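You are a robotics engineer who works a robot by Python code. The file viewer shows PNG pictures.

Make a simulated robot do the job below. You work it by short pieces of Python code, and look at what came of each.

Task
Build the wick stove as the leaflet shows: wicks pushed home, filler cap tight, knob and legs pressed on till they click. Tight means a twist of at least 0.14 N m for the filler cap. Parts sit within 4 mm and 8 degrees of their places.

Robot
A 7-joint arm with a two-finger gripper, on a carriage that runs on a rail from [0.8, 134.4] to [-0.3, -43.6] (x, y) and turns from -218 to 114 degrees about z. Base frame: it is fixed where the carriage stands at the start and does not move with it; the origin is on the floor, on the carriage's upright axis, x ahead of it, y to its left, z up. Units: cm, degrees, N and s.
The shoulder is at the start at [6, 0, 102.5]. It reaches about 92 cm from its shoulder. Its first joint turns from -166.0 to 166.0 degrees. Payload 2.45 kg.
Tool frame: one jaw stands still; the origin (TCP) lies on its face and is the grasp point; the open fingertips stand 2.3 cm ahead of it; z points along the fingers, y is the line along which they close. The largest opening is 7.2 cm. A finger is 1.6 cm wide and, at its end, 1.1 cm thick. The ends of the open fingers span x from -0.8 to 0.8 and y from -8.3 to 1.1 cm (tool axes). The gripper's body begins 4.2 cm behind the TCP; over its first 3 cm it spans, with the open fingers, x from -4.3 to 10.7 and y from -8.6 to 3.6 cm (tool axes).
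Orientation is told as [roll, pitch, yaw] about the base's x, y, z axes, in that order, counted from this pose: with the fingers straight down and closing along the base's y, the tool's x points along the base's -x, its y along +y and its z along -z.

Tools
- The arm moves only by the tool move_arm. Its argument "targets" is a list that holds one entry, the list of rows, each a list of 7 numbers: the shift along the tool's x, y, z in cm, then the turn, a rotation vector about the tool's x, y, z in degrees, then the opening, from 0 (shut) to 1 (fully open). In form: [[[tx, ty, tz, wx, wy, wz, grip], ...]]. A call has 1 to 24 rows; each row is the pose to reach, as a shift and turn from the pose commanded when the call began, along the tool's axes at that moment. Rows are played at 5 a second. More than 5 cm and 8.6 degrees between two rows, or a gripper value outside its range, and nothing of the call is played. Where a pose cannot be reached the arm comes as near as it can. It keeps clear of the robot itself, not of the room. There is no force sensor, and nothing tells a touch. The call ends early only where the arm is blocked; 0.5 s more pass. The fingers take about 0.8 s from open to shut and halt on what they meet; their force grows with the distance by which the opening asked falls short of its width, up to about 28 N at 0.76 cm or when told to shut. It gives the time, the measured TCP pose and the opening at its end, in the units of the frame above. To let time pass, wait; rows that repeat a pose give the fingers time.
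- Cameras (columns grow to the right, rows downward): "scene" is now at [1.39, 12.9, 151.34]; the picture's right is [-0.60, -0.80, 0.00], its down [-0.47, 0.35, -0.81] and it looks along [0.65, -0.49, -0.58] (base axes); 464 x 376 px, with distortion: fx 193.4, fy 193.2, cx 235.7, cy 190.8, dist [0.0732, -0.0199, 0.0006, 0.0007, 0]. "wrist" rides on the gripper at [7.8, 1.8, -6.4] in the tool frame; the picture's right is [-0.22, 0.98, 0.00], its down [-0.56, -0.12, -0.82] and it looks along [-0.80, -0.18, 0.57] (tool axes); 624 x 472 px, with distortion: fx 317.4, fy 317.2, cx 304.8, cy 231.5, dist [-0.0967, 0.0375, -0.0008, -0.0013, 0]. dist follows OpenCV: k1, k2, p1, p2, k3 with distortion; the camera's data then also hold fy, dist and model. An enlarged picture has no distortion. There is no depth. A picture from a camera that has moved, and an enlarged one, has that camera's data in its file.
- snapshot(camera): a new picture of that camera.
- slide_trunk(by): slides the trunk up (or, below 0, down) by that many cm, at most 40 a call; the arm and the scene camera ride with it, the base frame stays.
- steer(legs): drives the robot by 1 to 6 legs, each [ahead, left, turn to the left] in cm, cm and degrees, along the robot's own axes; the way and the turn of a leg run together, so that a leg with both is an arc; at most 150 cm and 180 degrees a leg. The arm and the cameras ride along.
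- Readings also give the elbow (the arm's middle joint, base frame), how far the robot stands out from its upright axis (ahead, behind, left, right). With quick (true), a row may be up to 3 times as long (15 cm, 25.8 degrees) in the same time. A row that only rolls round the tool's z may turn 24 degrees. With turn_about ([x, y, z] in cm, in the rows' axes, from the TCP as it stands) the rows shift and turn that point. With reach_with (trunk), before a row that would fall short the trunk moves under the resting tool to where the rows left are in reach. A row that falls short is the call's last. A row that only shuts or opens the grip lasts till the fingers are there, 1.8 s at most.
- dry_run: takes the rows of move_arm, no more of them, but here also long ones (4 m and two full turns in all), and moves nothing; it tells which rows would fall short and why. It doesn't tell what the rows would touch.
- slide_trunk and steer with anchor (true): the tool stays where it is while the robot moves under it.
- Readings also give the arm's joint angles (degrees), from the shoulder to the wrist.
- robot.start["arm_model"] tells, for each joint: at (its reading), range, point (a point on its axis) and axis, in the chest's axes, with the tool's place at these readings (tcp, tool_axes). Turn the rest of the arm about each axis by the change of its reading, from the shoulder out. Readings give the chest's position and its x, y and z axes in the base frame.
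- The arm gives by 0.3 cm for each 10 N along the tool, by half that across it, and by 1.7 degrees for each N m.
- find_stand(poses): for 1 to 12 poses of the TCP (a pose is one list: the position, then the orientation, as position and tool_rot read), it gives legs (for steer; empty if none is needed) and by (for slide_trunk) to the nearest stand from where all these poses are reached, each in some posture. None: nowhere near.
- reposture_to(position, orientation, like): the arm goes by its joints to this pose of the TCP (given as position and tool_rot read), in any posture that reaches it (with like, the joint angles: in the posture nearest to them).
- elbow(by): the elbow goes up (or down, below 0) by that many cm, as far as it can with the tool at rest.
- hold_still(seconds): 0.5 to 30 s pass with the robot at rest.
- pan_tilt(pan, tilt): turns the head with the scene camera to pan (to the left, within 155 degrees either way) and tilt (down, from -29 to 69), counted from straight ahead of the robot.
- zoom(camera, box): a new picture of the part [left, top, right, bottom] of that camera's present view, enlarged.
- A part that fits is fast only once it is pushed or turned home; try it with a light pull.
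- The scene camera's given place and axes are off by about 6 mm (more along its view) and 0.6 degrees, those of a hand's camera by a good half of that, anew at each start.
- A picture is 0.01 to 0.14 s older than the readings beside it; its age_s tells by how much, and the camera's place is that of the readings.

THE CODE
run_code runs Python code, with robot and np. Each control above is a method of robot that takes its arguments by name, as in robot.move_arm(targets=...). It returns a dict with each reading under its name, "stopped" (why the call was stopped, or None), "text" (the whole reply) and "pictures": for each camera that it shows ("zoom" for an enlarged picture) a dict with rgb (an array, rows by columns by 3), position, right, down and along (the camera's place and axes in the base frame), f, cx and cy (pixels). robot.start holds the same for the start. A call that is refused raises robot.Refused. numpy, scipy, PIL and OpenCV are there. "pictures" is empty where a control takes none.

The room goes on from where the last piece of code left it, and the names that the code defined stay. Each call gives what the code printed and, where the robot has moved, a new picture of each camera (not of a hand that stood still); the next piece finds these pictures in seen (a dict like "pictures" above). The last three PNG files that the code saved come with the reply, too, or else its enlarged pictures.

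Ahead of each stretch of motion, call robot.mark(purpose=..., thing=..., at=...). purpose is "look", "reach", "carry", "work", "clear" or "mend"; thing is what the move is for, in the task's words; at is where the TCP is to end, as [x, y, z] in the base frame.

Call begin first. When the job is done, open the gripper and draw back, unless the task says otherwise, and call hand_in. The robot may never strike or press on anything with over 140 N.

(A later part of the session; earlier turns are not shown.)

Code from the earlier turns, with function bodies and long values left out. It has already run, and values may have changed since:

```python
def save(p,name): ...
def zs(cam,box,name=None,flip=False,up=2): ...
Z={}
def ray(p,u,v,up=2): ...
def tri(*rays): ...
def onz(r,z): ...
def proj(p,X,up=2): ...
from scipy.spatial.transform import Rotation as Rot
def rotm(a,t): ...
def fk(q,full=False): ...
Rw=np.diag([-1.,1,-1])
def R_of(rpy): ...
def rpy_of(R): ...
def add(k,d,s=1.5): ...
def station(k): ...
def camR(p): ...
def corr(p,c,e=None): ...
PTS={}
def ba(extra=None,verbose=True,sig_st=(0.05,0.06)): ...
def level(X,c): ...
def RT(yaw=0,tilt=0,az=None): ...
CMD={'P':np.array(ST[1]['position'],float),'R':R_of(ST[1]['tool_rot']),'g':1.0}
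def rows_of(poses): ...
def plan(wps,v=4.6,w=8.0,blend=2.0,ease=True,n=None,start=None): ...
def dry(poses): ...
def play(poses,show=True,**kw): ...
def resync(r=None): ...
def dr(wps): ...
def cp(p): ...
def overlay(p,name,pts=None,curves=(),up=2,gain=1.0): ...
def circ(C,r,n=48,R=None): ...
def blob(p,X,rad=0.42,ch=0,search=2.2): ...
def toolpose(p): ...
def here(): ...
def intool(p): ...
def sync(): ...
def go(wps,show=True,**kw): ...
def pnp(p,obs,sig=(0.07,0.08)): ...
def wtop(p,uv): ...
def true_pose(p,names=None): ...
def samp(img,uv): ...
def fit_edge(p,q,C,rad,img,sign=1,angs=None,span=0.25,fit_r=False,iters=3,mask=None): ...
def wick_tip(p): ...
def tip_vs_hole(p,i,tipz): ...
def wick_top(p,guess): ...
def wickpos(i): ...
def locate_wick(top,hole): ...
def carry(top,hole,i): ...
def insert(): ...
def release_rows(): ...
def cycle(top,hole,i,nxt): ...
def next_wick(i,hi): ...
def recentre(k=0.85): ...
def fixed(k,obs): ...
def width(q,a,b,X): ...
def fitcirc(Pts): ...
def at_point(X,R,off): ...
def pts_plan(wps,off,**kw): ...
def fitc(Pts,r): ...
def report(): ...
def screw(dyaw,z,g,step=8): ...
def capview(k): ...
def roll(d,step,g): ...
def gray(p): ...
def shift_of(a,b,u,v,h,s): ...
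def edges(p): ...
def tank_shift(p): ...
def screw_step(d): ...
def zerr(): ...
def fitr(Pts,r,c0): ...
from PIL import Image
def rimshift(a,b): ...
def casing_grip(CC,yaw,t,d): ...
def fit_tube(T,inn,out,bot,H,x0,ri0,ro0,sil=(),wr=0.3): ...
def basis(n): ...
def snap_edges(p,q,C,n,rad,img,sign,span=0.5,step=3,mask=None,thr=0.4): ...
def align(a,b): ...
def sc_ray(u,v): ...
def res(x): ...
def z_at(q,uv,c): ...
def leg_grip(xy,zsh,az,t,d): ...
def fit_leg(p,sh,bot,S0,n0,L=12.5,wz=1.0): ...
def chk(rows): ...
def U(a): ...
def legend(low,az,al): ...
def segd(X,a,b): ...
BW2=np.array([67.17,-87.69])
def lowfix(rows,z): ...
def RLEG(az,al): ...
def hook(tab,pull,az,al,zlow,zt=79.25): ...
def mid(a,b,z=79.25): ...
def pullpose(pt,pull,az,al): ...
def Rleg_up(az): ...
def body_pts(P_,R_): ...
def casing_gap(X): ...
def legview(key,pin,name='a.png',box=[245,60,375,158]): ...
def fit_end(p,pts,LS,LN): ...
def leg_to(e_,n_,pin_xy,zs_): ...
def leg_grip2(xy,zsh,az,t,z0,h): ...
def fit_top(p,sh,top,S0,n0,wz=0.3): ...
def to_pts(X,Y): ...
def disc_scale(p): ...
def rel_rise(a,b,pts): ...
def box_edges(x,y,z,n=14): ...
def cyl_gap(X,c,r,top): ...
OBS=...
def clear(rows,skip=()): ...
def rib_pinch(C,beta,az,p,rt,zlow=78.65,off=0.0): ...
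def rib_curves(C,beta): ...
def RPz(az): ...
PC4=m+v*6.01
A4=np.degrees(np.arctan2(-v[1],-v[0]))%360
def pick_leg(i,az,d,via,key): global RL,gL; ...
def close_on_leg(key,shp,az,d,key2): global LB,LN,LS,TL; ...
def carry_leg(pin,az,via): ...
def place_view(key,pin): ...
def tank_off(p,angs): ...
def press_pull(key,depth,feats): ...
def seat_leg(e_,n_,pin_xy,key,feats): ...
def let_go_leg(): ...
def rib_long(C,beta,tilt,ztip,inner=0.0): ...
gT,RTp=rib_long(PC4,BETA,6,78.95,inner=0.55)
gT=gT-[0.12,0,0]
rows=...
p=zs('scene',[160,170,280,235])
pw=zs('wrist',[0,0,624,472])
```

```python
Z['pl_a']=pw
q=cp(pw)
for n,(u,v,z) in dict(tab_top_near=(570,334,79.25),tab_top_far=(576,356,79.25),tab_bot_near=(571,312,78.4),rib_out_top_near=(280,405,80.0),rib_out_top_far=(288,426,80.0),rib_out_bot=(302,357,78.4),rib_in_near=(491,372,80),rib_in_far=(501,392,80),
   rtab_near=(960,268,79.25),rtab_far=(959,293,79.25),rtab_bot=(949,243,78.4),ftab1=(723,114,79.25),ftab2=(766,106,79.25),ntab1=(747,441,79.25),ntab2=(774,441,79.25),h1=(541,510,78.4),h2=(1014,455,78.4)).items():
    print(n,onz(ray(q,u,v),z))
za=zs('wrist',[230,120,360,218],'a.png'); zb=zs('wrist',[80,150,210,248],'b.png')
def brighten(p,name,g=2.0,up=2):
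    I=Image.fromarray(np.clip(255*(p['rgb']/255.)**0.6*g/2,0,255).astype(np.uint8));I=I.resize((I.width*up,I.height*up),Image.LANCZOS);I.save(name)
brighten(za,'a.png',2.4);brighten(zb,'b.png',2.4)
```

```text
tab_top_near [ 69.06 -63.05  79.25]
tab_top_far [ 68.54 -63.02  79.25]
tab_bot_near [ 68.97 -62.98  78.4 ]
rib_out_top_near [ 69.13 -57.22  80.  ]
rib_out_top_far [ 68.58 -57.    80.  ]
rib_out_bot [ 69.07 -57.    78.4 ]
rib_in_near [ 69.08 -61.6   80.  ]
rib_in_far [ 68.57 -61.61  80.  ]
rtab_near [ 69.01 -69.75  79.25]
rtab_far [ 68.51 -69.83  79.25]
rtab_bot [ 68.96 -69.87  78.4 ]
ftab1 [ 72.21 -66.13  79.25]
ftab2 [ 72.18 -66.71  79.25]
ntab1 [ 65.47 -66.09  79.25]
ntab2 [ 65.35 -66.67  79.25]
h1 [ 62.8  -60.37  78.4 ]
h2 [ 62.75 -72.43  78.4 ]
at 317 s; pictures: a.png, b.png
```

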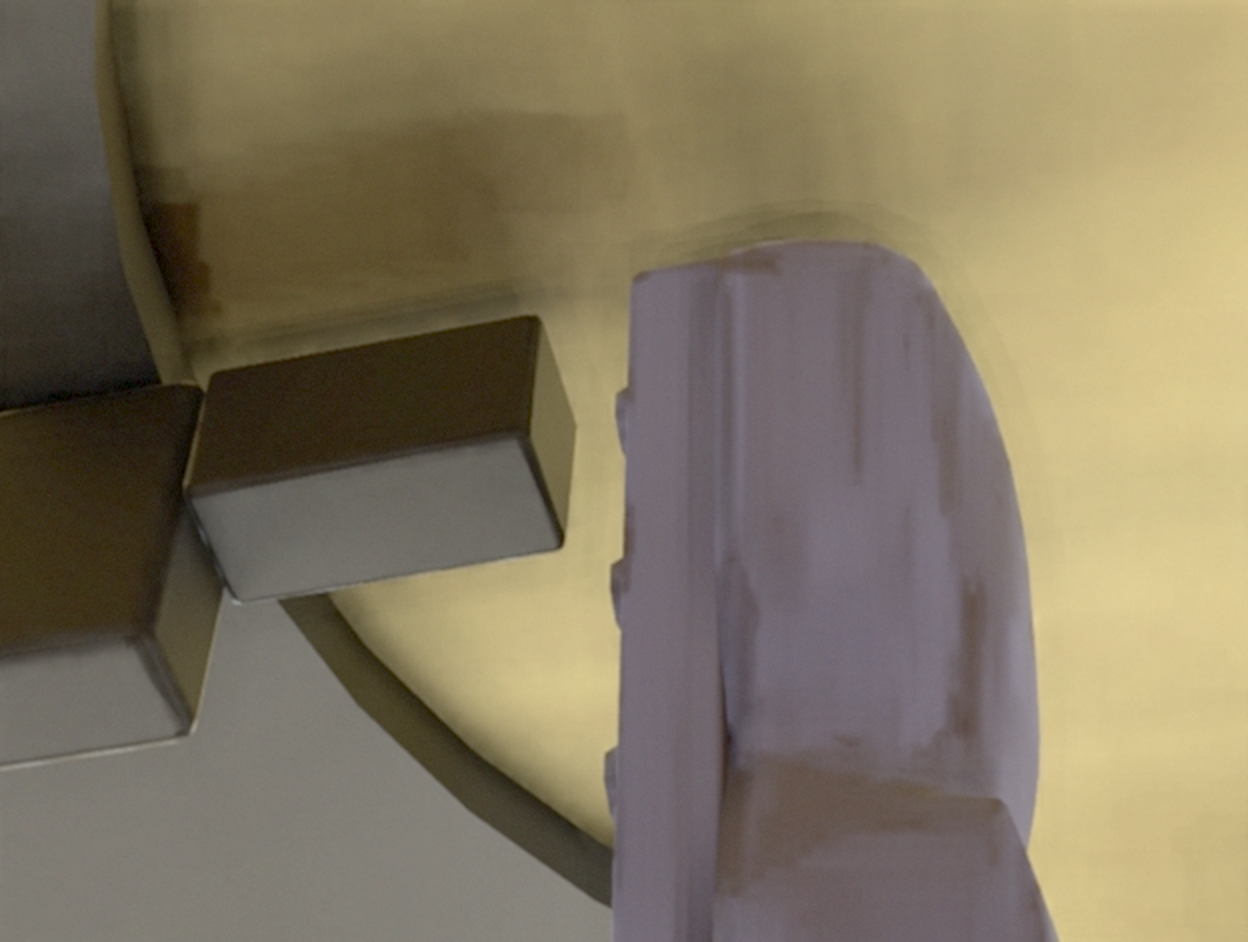

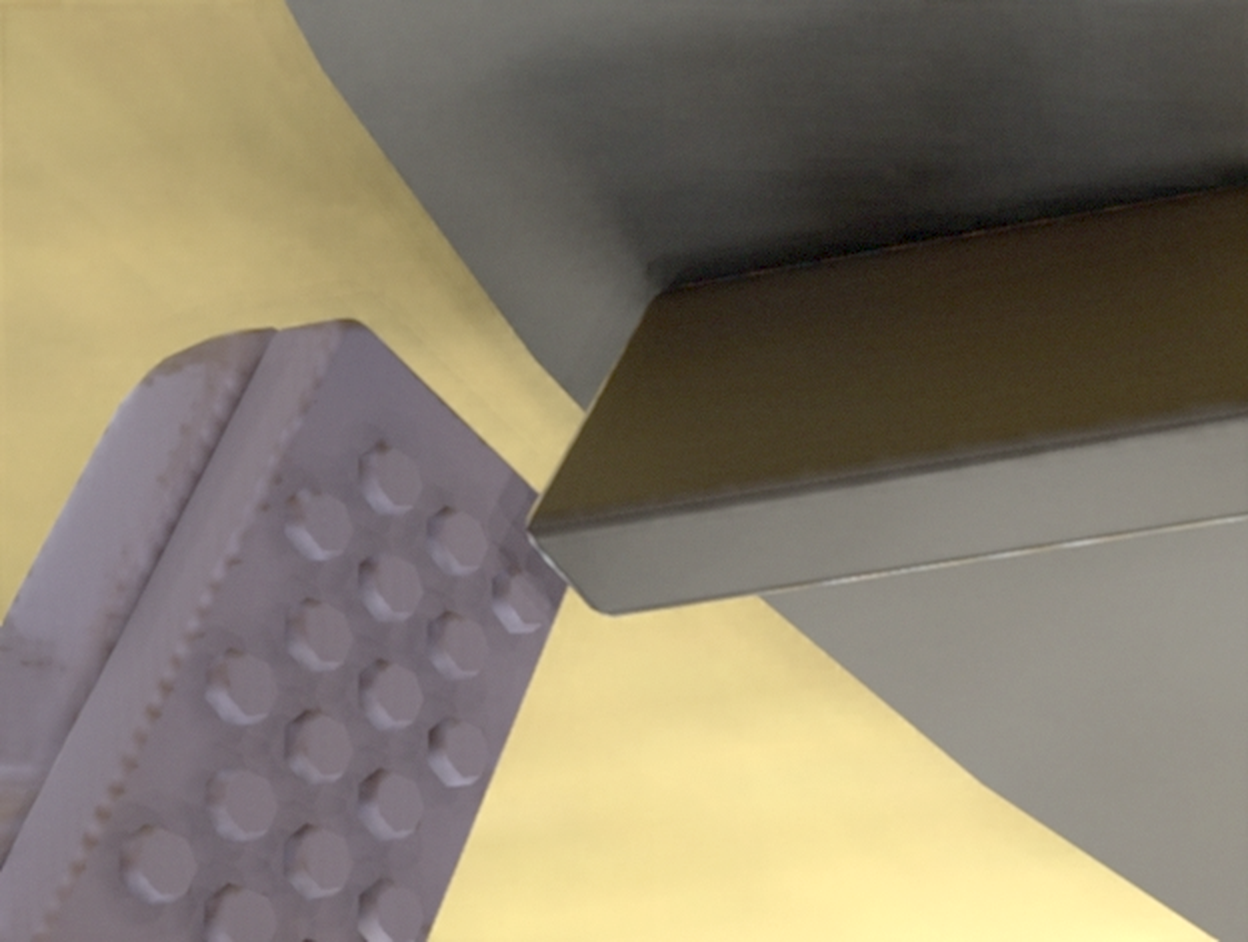

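```python
P1_=CMD['P']+np.array([0.03,0.38,-0.40])
robot.mark(purpose='reach',thing='top plate',at=[float(x) for x in P1_])
r=play([(CMD['P']+np.array([0.02,0.2,-0.25]),CMD['R'],1.0),(P1_,CMD['R'],0.95),(P1_,CMD['R'],0.0)])
pw=zs('wrist',[0,0,624,472]);Z['pl_b']=pw
PC5=np.array([68.8,-66.4])
print(overlay(pw,'w.png',pts={},curves=rib_curves(PC5,A4),up=2,gain=1.6))
print(toolpose(pw))
```

```text
t 318.5 pos [ 68.68 -63.    80.91] err [0.18 0.01 0.1 ] rot err [-0.   -0.2  -0.31] w 5.98 q [19.6, 72.0, -38.1, 40.6, 17.7, 84.3, 110.1] trunk 94.58
{}
(array([ 68.77, -62.9 ,  80.8 ]), array([[ 0.99, -0.01,  0.11],
       [-0.01, -1.  ,  0.  ],
       [ 0.11, -0.  , -0.99]]))
at 319 s; pictures: scene, wrist, w.png
```

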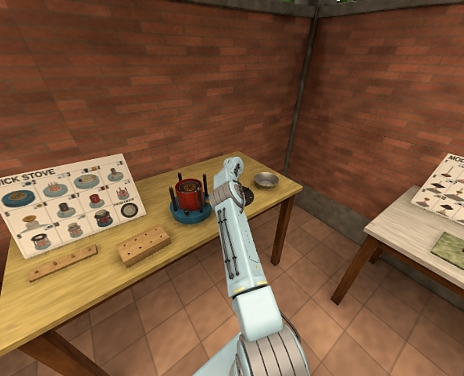

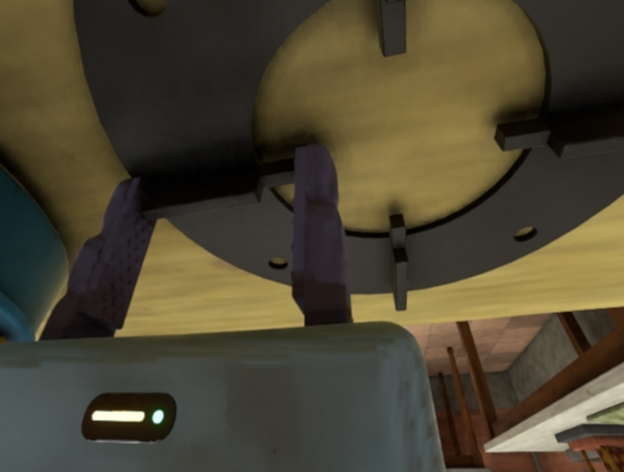

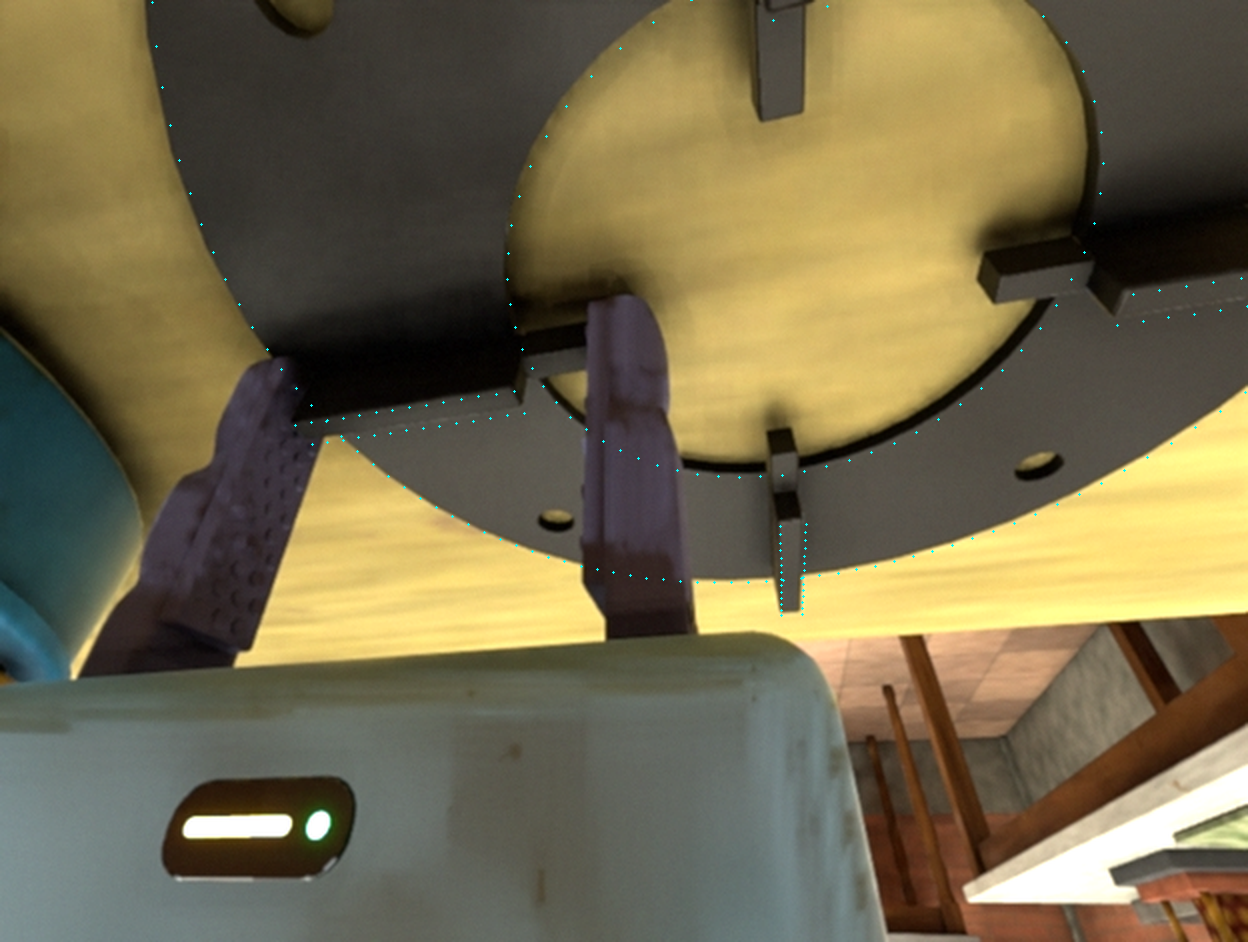

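```python
Z['pl_b_h']=[zs('wrist',b) for b in ([250,235,310,280],[490,210,550,255],[120,0,180,45],[470,100,590,190],[350,0,430,60])]
Pl=CMD['P']+np.array([-0.4,0.0,2.6])
robot.mark(purpose='carry',thing='top plate',at=[float(x) for x in Pl])
r=play(plan([(Pl,CMD['R'],0.0)],v=1.3))
pw=zs('wrist',[0,0,624,472]);Z['pl_c']=pw
print(toolpose(pw))
a=np.clip(Z['pl_b']['rgb']*1.6,0,255);b=np.clip(pw['rgb']*1.6,0,255)
I=np.stack([a.mean(2),b.mean(2),b.mean(2)],-1).astype(np.uint8)
Image.fromarray(I).resize((1248,944),Image.LANCZOS).save('d.png')
```

```text
t 319.8 pos [ 68.17 -62.9   83.51] err [0.07 0.11 0.1 ] rot err [-0.1  -0.4  -0.22] w 5.98 q [19.2, 69.3, -38.5, 42.3, 16.5, 85.8, 109.0] trunk 94.58
(array([ 68.12, -62.86,  83.3 ]), array([[ 0.99, -0.01,  0.11],
       [-0.01, -1.  , -0.  ],
       [ 0.11, -0.  , -0.99]]))
at 320 s; pictures: scene, wrist, d.png
```

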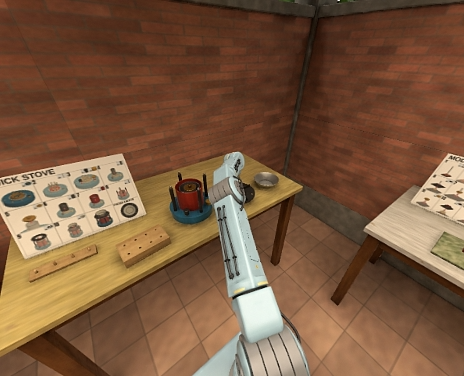

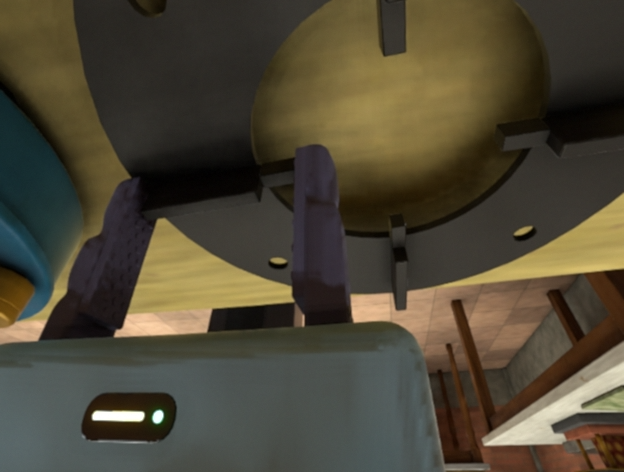

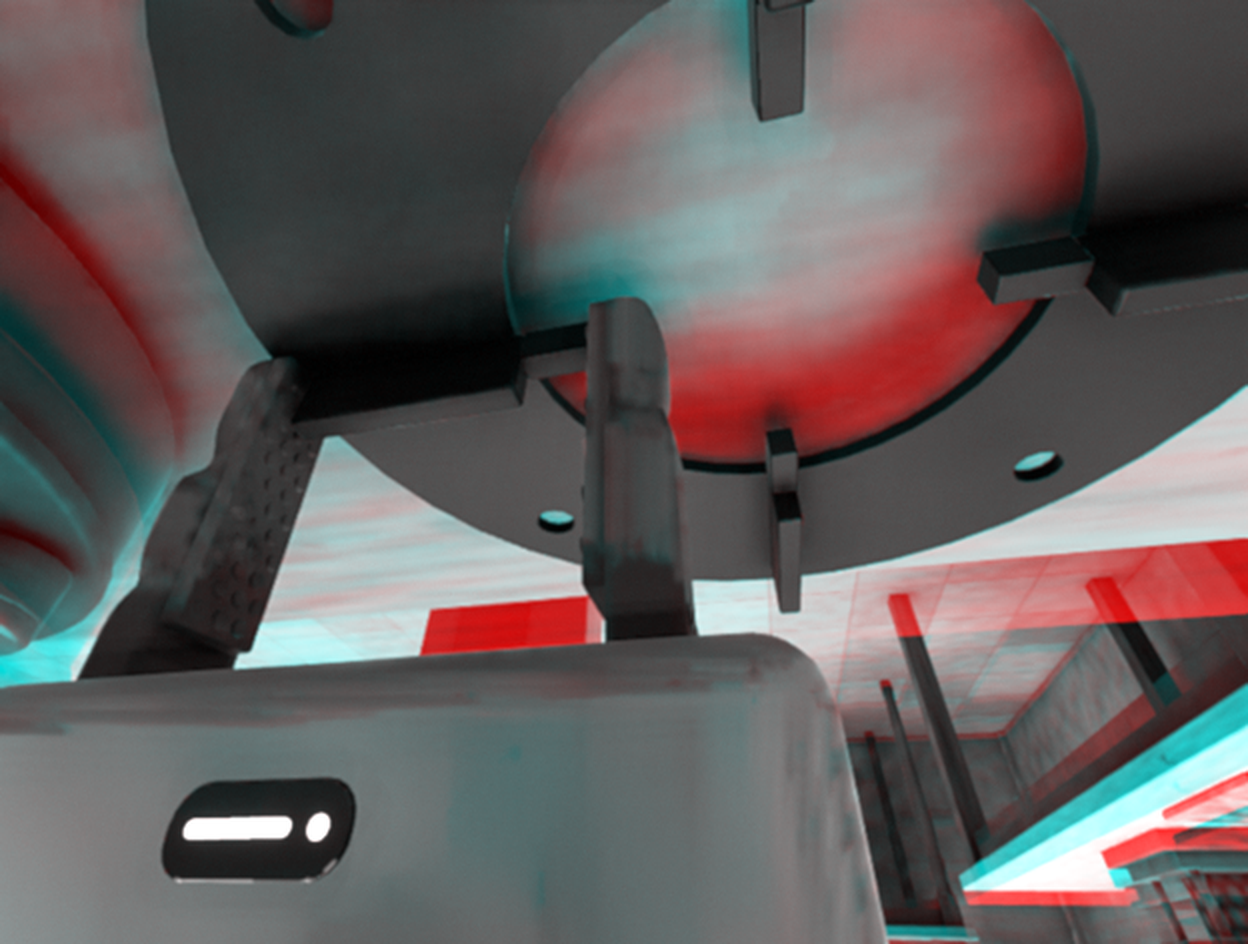

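```python
HB=[[256,244,300,277],[503,215,547,248],[120,0,180,45]]
H=[zs('wrist',b) for b in HB];Z['pl_c_h']=H
for i,p in enumerate(H): brighten(p,f'h{i}.png',2.4,up=1)
print([p['rgb'].shape for p in H])
```

```text
[(471, 624, 3), (471, 624, 3), (471, 624, 3)]
at 320 s; pictures: h0.png, h1.png, h2.png
```

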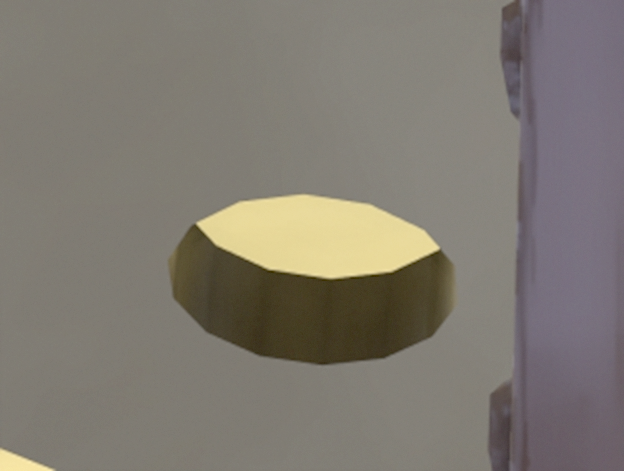

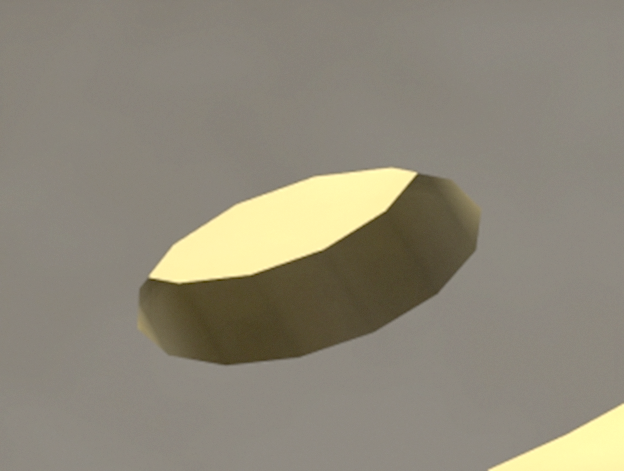

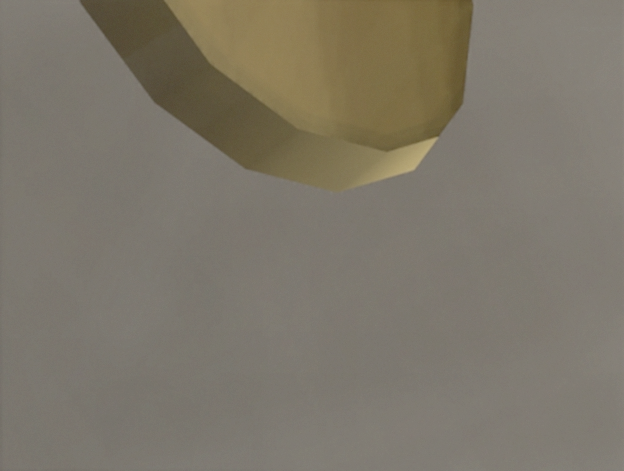

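```python
from scipy.optimize import least_squares
hp=[[(196,224),(240,202),(305,194),(370,204),(422,232),(455,300),(433,335),(385,358),(322,364),(259,354),(206,330),(174,297),(168,262)],
    [(173,246),(240,203),(317,177),(392,167),(450,180),(480,207),(477,249),(437,293),(374,332),(299,356),(226,365),(167,353),(137,326),(140,289)],
    [(155,101),(246,168),(337,191),(415,170),(464,101),(473,3)]]
Pb,Rb=toolpose(Z['pl_b']); Rb=R_of([0,0,0]) if False else Rb
n_t=Rb.T@np.array([0,0,1.]);print('n in tool',n_t.round(4))
HT=[intool(p) for p in H]
raysH=[[ray(q,u,v,1) for u,v in pts] for q,pts in zip(HT,hp)]
def plate_frame(x):
    # x: centre(3), rotvec(3) relative to Rb^T
    return x[:3],Rot.from_rotvec(x[3:6]).as_matrix()@Rb.T
haz=[134.8,224.8,44.8]
def res(x,wn):
    C,R=plate_frame(x);o=[]
    for az,rs in zip(haz,raysH):
        for O,d in rs:
            t=((C-O)@R[:,2])/(d@R[:,2]);X=R.T@(O+t*d-C)
            o.append(np.linalg.norm(X[:2]-8.5*U(az)[:2])-x[6])
    R0=Rb.T
    o+=list(wn*np.cross(R[:,2],R0[:,2]))
    return np.array(o)
x0=np.r_[Rb.T@(np.r_[PC5,78.4]-Pb),0,0,0,0.55]
for wn in (100,3,0):
    s=least_squares(res,x0,args=(wn,));C,R=plate_frame(s.x)
    print(wn,np.round(s.x[:3],3),np.degrees(s.x[3:6]).round(2),round(s.x[6],3),'rms',np.sqrt(np.mean(s.fun**2)).round(4),'base then',Pb+Rb@C)
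print(x0)
```

```text
n in tool [ 0.11 -0.   -0.99]
100 [-0.12  3.44  2.44] [ 0.03 -0.   -0.22] 0.535 rms 0.0102 base then [ 68.89 -66.33  78.36]
3 [-0.12  3.45  2.45] [ 0.13 -0.13 -0.15] 0.535 rms 0.0043 base then [ 68.89 -66.34  78.34]
0 [-0.12  3.43  2.47] [ 0.08 -0.33 -0.24] 0.534 rms 0.0038 base then [ 68.89 -66.33  78.32]
[-0.2   3.5   2.38  0.    0.    0.    0.55]
at 320 s; pictures: none, as the robot has not moved
```

```python
s=least_squares(res,x0,args=(3,));PLC,PLR=plate_frame(s.x)
pins=np.array([PTS[f'P{i}'][:2] for i in range(4)]);PINC=pins.mean(0)
az=np.degrees(np.arctan2(*(pins-PINC).T[::-1]))-90*np.arange(4);az=(az+180)%360-180
print(PINC,az,np.linalg.norm(pins-PINC,axis=1))
PAZ=az.mean()
Rpl=rotm([0,0,1],np.radians(PAZ+90-44.8))@PLR.T
def Rmid(f): 
    return CMD['R']@Rot.from_rotvec(f*Rot.from_matrix(CMD['R'].T@Rpl).as_rotvec()).as_matrix()
wps=[((66.6,-64.0,95.5),Rmid(0.45),0.0),((67.0,-60.5,99.6),Rmid(0.6),0.0),((71.3,-44.5,99.4),Rpl,0.0),((PINC[0]-0.1,PINC[1],97.85),Rpl,0.0)]
rows=pts_plan(wps,PLC,v=3.4,w=5.0,blend=2.0)
chk(rows);clear(rows)
for P_,R_,g in rows:
    c=P_+R_@PLC;print(c.round(2),'under',round(c[2]-0.35,2),'edge gap to pins',(np.linalg.norm(pins-c[:2],axis=1)-10.17-0.8).min().round(1),'tilt',np.degrees(np.arccos((R_@PLR)[2,2])).round(2))
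d=dry(rows);print(d['text'])
```

```text
[ 72.14 -41.69] [3.47 3.45 3.5  3.54] [8.48 8.5  8.49 8.5 ]
max step 3.38 4.9
wrist dist [70.8, 70.6, 70.4, 70.4, 70.6, 70.7, 70.6, 70.1, 69.5, 69.1, 68.8, 68.6, 68.3, 68.1]
{'P3-box': 4.8, 'cap-box': 6.4, 'tank-box': 6.6, 'casing-box': 7.2, 'P2-box': 7.9, 'P3-link': 8.2, 'P3-wrist': 8.3}
[ 68.11 -66.28  82.05] under 81.7 edge gap to pins 5.8 tilt 0.32
[ 67.86 -65.91  84.23] under 83.88 edge gap to pins 5.5 tilt 0.3
[ 67.5  -65.35  87.51] under 87.16 edge gap to pins 5.1 tilt 0.27
[ 67.13 -64.8   90.78] under 90.43 edge gap to pins 4.7 tilt 0.24
[ 66.77 -64.21  94.05] under 93.7 edge gap to pins 4.3 tilt 0.2
[ 66.74 -62.78  96.92] under 96.57 edge gap to pins 3.0 tilt 0.17
[ 67.07 -60.47  99.09] under 98.74 edge gap to pins 0.7 tilt 0.14
[ 67.82 -57.46  99.56] under 99.21 edge gap to pins -2.2 tilt 0.11
[ 68.68 -54.23  99.52] under 99.17 edge gap to pins -5.3 tilt 0.08
[ 69.55 -51.    99.48] under 99.13 edge gap to pins -7.8 tilt 0.06
[ 70.42 -47.78  99.44] under 99.09 edge gap to pins -7.7 tilt 0.03
[ 71.27 -44.61  99.16] under 98.81 edge gap to pins -5.2 tilt 0.0
code168:13: RuntimeWarning: invalid value encountered in arccos
  c=P_+R_@PLC;print(c.round(2),'under',round(c[2]-0.35,2),'edge gap to pins',(np.linalg.norm(pins-c[:2],axis=1)-10.17-0.8).min().round(1),'tilt',np.degrees(np.arccos((R_@PLR)[2,2])).round(2))
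[ 71.79 -42.64  98.37] under 98.02 edge gap to pins -3.4 tilt nan
[ 72.04 -41.69  97.85] under 97.5 edge gap to pins -2.6 tilt nan
every row is in reach
every row is in reach
at 320 s; pictures: scene, wrist
```

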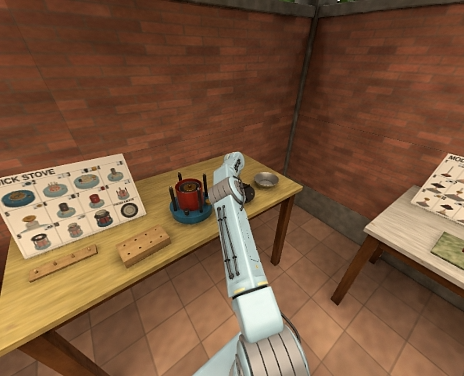

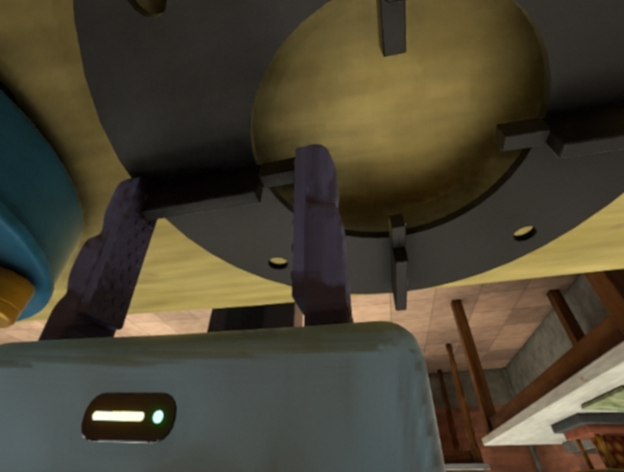

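```python
robot.mark(purpose='carry',thing='top plate',at=[float(x) for x in rows[-1][0]+np.array([0,0,-1.9])])
r=play(rows)
pw=zs('wrist',[0,0,624,472]);Z['pl_d']=pw
Pn,Rn=toolpose(pw);print('plate centre',Pn+Rn@PLC,np.degrees(Rot.from_matrix(Rn@PLR).as_rotvec()))
legs=[np.linspace(np.r_[p_,85],np.r_[p_,96.75],25) for p_ in pins]
print(overlay(pw,'w.png',pts={'stud':(72.18,-41.88,93.5)},curves=legs+[circ((72.08,-41.46,93.47),6.0),circ((72.18,-41.88,92.3),2.87)],up=2,gain=1.6))
```

```text
t 323.2 pos [ 69.49 -39.66 100.49] err [ 0.12 -0.16  0.19] rot err [-0.06 -0.17  0.07] w 5.98 q [-0.2, 47.3, -30.5, 55.8, -0.6, 95.7, 76.6] trunk 94.58
plate centre [ 72.11 -41.58  97.95] [-0.08 -0.11 48.69]
{'stud': (756.2, 195.8)}
at 323 s; pictures: scene, wrist, w.png
```

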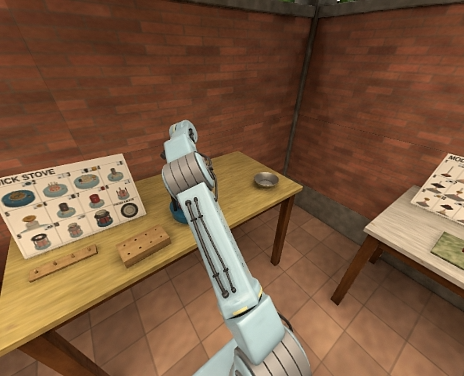

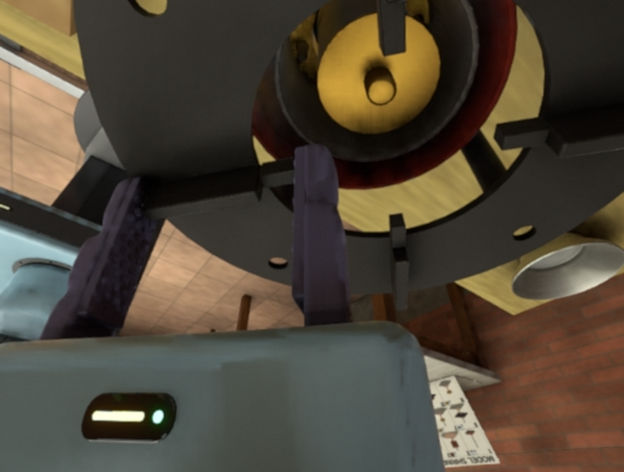

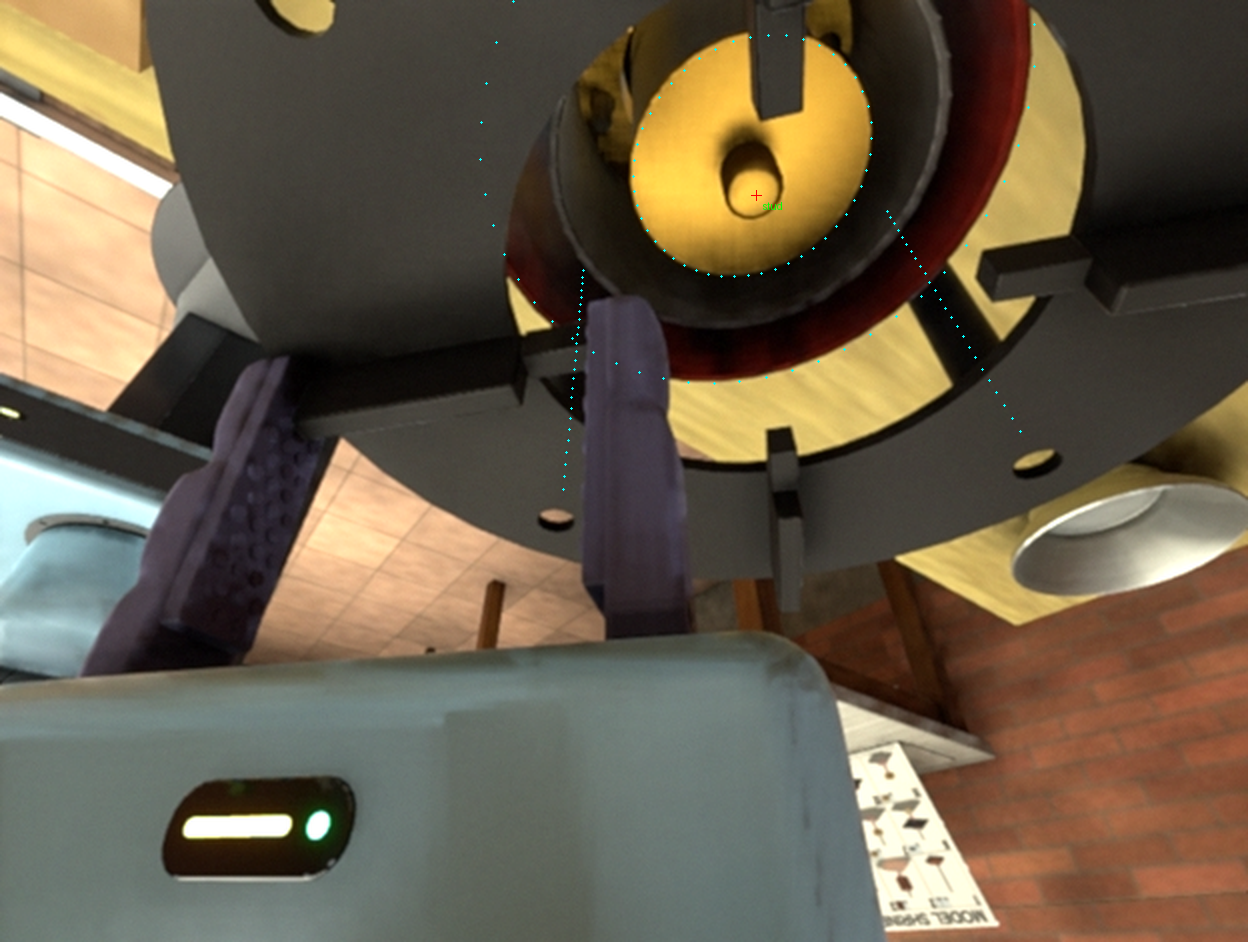

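```python
z1=zs('wrist',[440,120,530,205]);z2=zs('wrist',[245,150,315,225]);z3=zs('wrist',[250,0,540,200])
Z['pl_d_z']=[z1,z2,z3]
def gam(p,g=0.55,k=1.15):
    q=dict(p);q['rgb']=np.clip(255*(p['rgb']/255.)**g*k,0,255);return q
overlay(gam(z1),'a.png',pts={},curves=legs,up=2);overlay(gam(z2,0.5,1.5),'b.png',pts={},curves=legs,up=2);overlay(gam(z3),'c.png',pts={},curves=[circ((72.08,-41.46,93.47),6.0),circ((72.18,-41.88,92.3),2.87)],up=2)
for p in (z1,z2,z3): print(p['position'],p['rgb'].shape)
```

```text
[ 75.48 -35.35 107.6 ] (471, 624, 3)
[ 75.48 -35.35 107.6 ] (471, 624, 3)
[ 75.48 -35.35 107.6 ] (471, 624, 3)
at 323 s; pictures: a.png, b.png, c.png
```

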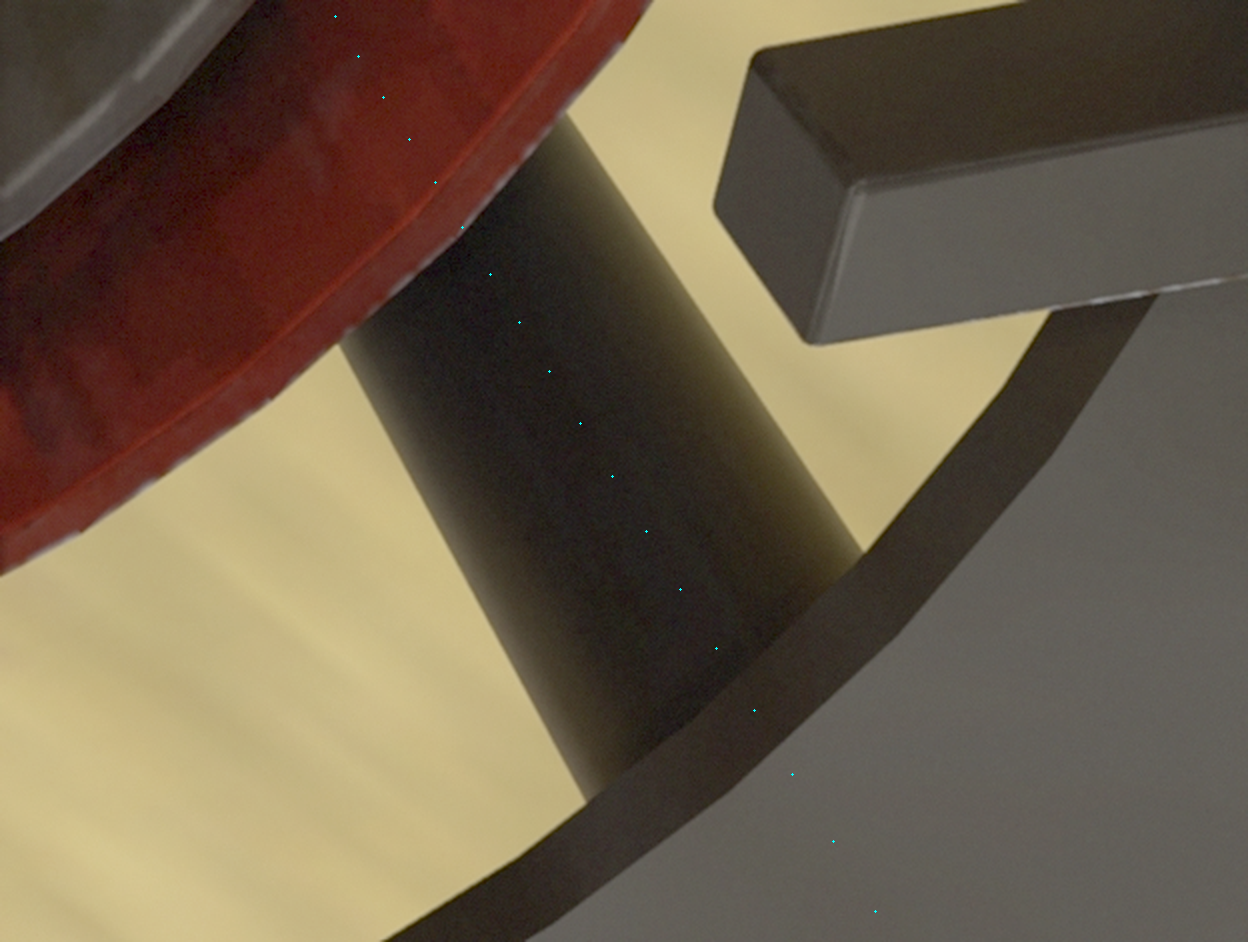

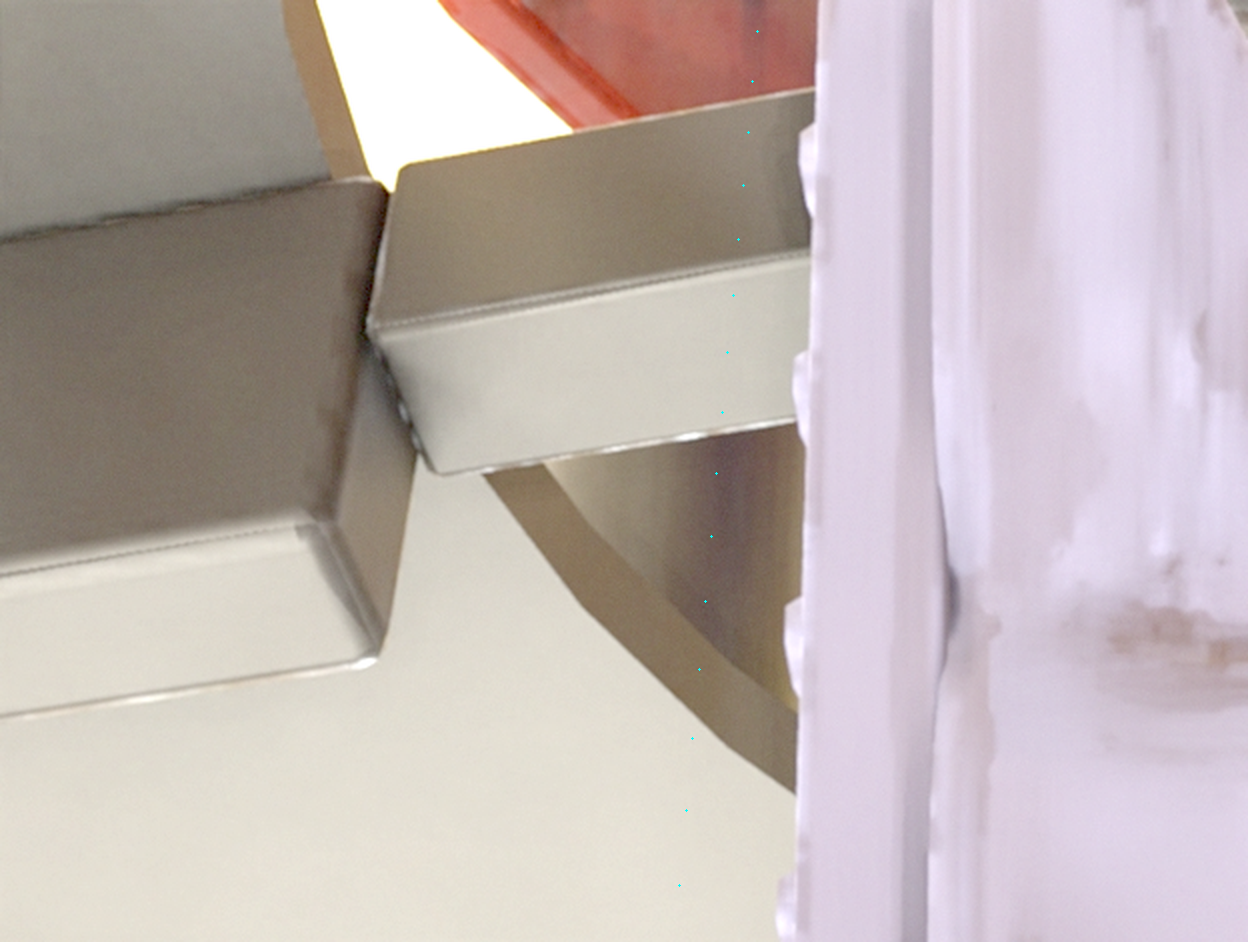

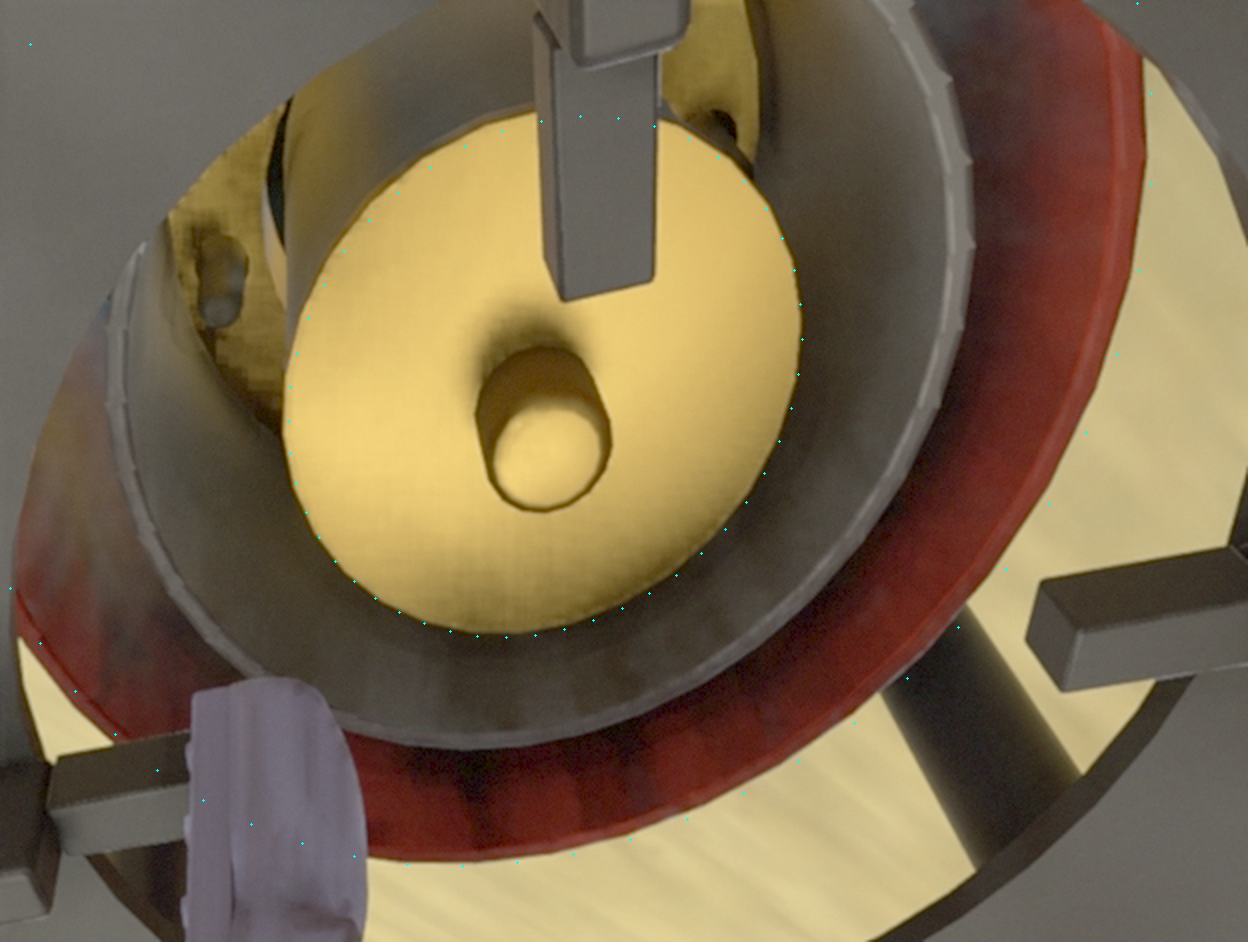

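```python
q1=cp(z1);q3=cp(z3)
Pn,Rn=toolpose(z1);PCn=Pn+Rn@PLC;print('plate centre',PCn,'yaw',np.degrees(Rot.from_matrix(Rn@PLR).as_rotvec()))
def plane(q,a,b):
    (o,d1),(_,d2)=ray(q,*a),ray(q,*b);n=np.cross(d1,d2);return o,n/np.linalg.norm(n)
o,nl=plane(q1,(341,345),(587,803));o,nr=plane(q1,(566,112),(864,553))
print('normals z',nl[2].round(4),nr[2].round(4))
for z in (92,94,96.5):
    X=np.r_[pins[3],z];print(z,'dist to left/right planes',((X-o)@nl).round(3),((X-o)@nr).round(3),'n',nl.round(2))
img=z3['rgb'].astype(float)
yel=img[...,0]+img[...,1]-img[...,2]
print('disc',fit_edge(z3,q3,(72.18,-41.88,92.3),2.87,yel,sign=-1,fit_r=True))
print('disc',fit_edge(z3,q3,(72.18,-41.88,92.3),2.87,yel,sign=-1,fit_r=False))
print('casing',fit_edge(z3,q3,(72.08,-41.46,93.47),5.95,img[...,1],sign=1,fit_r=True,angs=np.r_[np.arange(160,178,2),np.arange(215,265,2),np.arange(285,325,2)]))
# check of the plate in hand
H2=[zs('wrist',b) for b in HB]
for i,p in enumerate(H2):
    I=np.stack([H[i]['rgb'].mean(2),p['rgb'].mean(2),p['rgb'].mean(2)],-1);Image.fromarray(np.clip(255*(I/255)**0.6*1.2,0,255).astype(np.uint8)).save(f'h{i}.png')
```

```text
plate centre [ 72.11 -41.58  97.95] yaw [-0.08 -0.11 48.69]
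normals z -0.0001 0.0024
92 dist to left/right planes -0.836 0.748 n [-0.97  0.25 -0.  ]
94 dist to left/right planes -0.837 0.753 n [-0.97  0.25 -0.  ]
96.5 dist to left/right planes -0.837 0.759 n [-0.97  0.25 -0.  ]
disc (array([ 72.21, -41.79,  92.3 ]), np.float64(2.8709597188775526), 0.00546116043560696, 45)
disc (array([ 72.21, -41.79,  92.3 ]), 2.87, 0.0003458522749841819, 45)
casing (array([ 72.07, -41.24,  93.47]), np.float64(6.059503110340298), 0.0077353863525626565, 48)
at 323 s; pictures: h0.png, h1.png, h2.png
```

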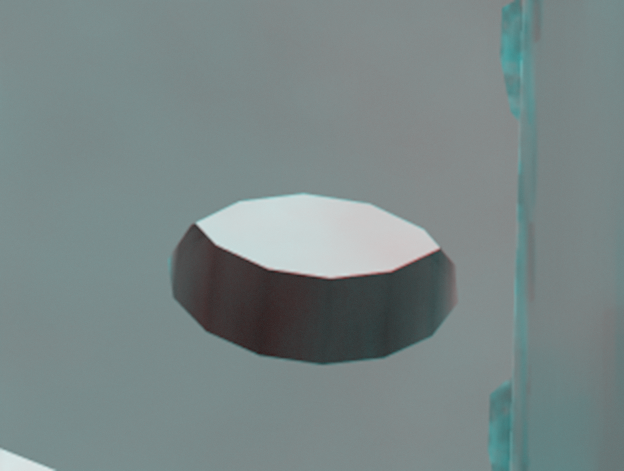

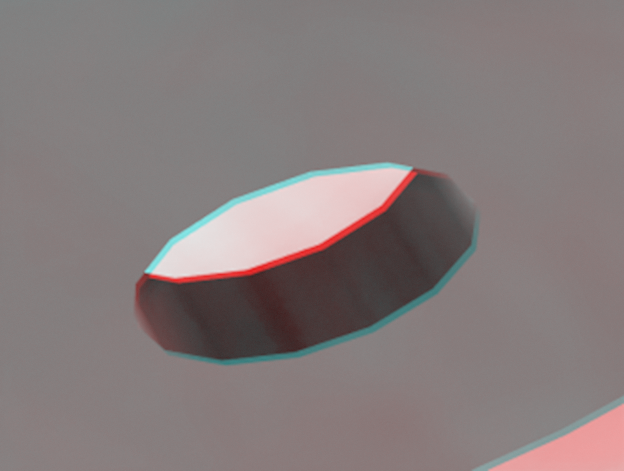

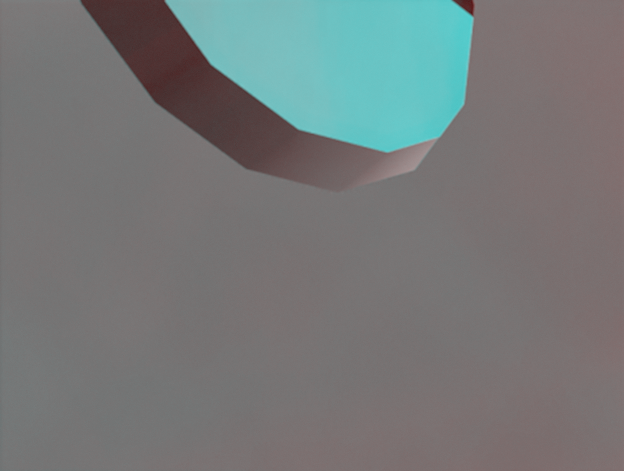

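```python
Pd=CMD['P']+np.array([0.02,0.0,-1.15])
robot.mark(purpose='carry',thing='top plate',at=[float(x) for x in Pd+np.array([0,0,-0.9])])
r=play(plan([(Pd,CMD['R'],0.0)],v=0.6))
H3=[zs('wrist',b) for b in HB]
z3=zs('wrist',[250,0,540,200]);q3=cp(z3);Pn,Rn=toolpose(z3);print('plate centre',Pn+Rn@PLC,np.degrees(Rot.from_matrix(Rn@PLR).as_rotvec()))
img=z3['rgb'].astype(float);yel=img[...,0]+img[...,1]-img[...,2]
print('disc',fit_edge(z3,q3,(72.18,-41.88,92.3),2.87,yel,sign=-1,fit_r=True))
for i,p in enumerate(H3): brighten(p,f'h{i}.png',2.6,up=1)
```

```text
t 324.4 pos [ 69.61 -39.33  99.18] err [0.22 0.17 0.03] rot err [-0.06 -0.17  0.07] w 5.98 q [-0.6, 47.7, -30.4, 57.3, 0.6, 93.3, 77.2] trunk 94.58
plate centre [ 72.24 -41.61  96.69] [-0.12 -0.05 48.74]
disc (array([ 72.19, -42.  ,  92.3 ]), np.float64(2.8845671823416263), 0.007862675602095193, 44)
at 324 s; pictures: scene, wrist, h0.png, h1.png, h2.png
```

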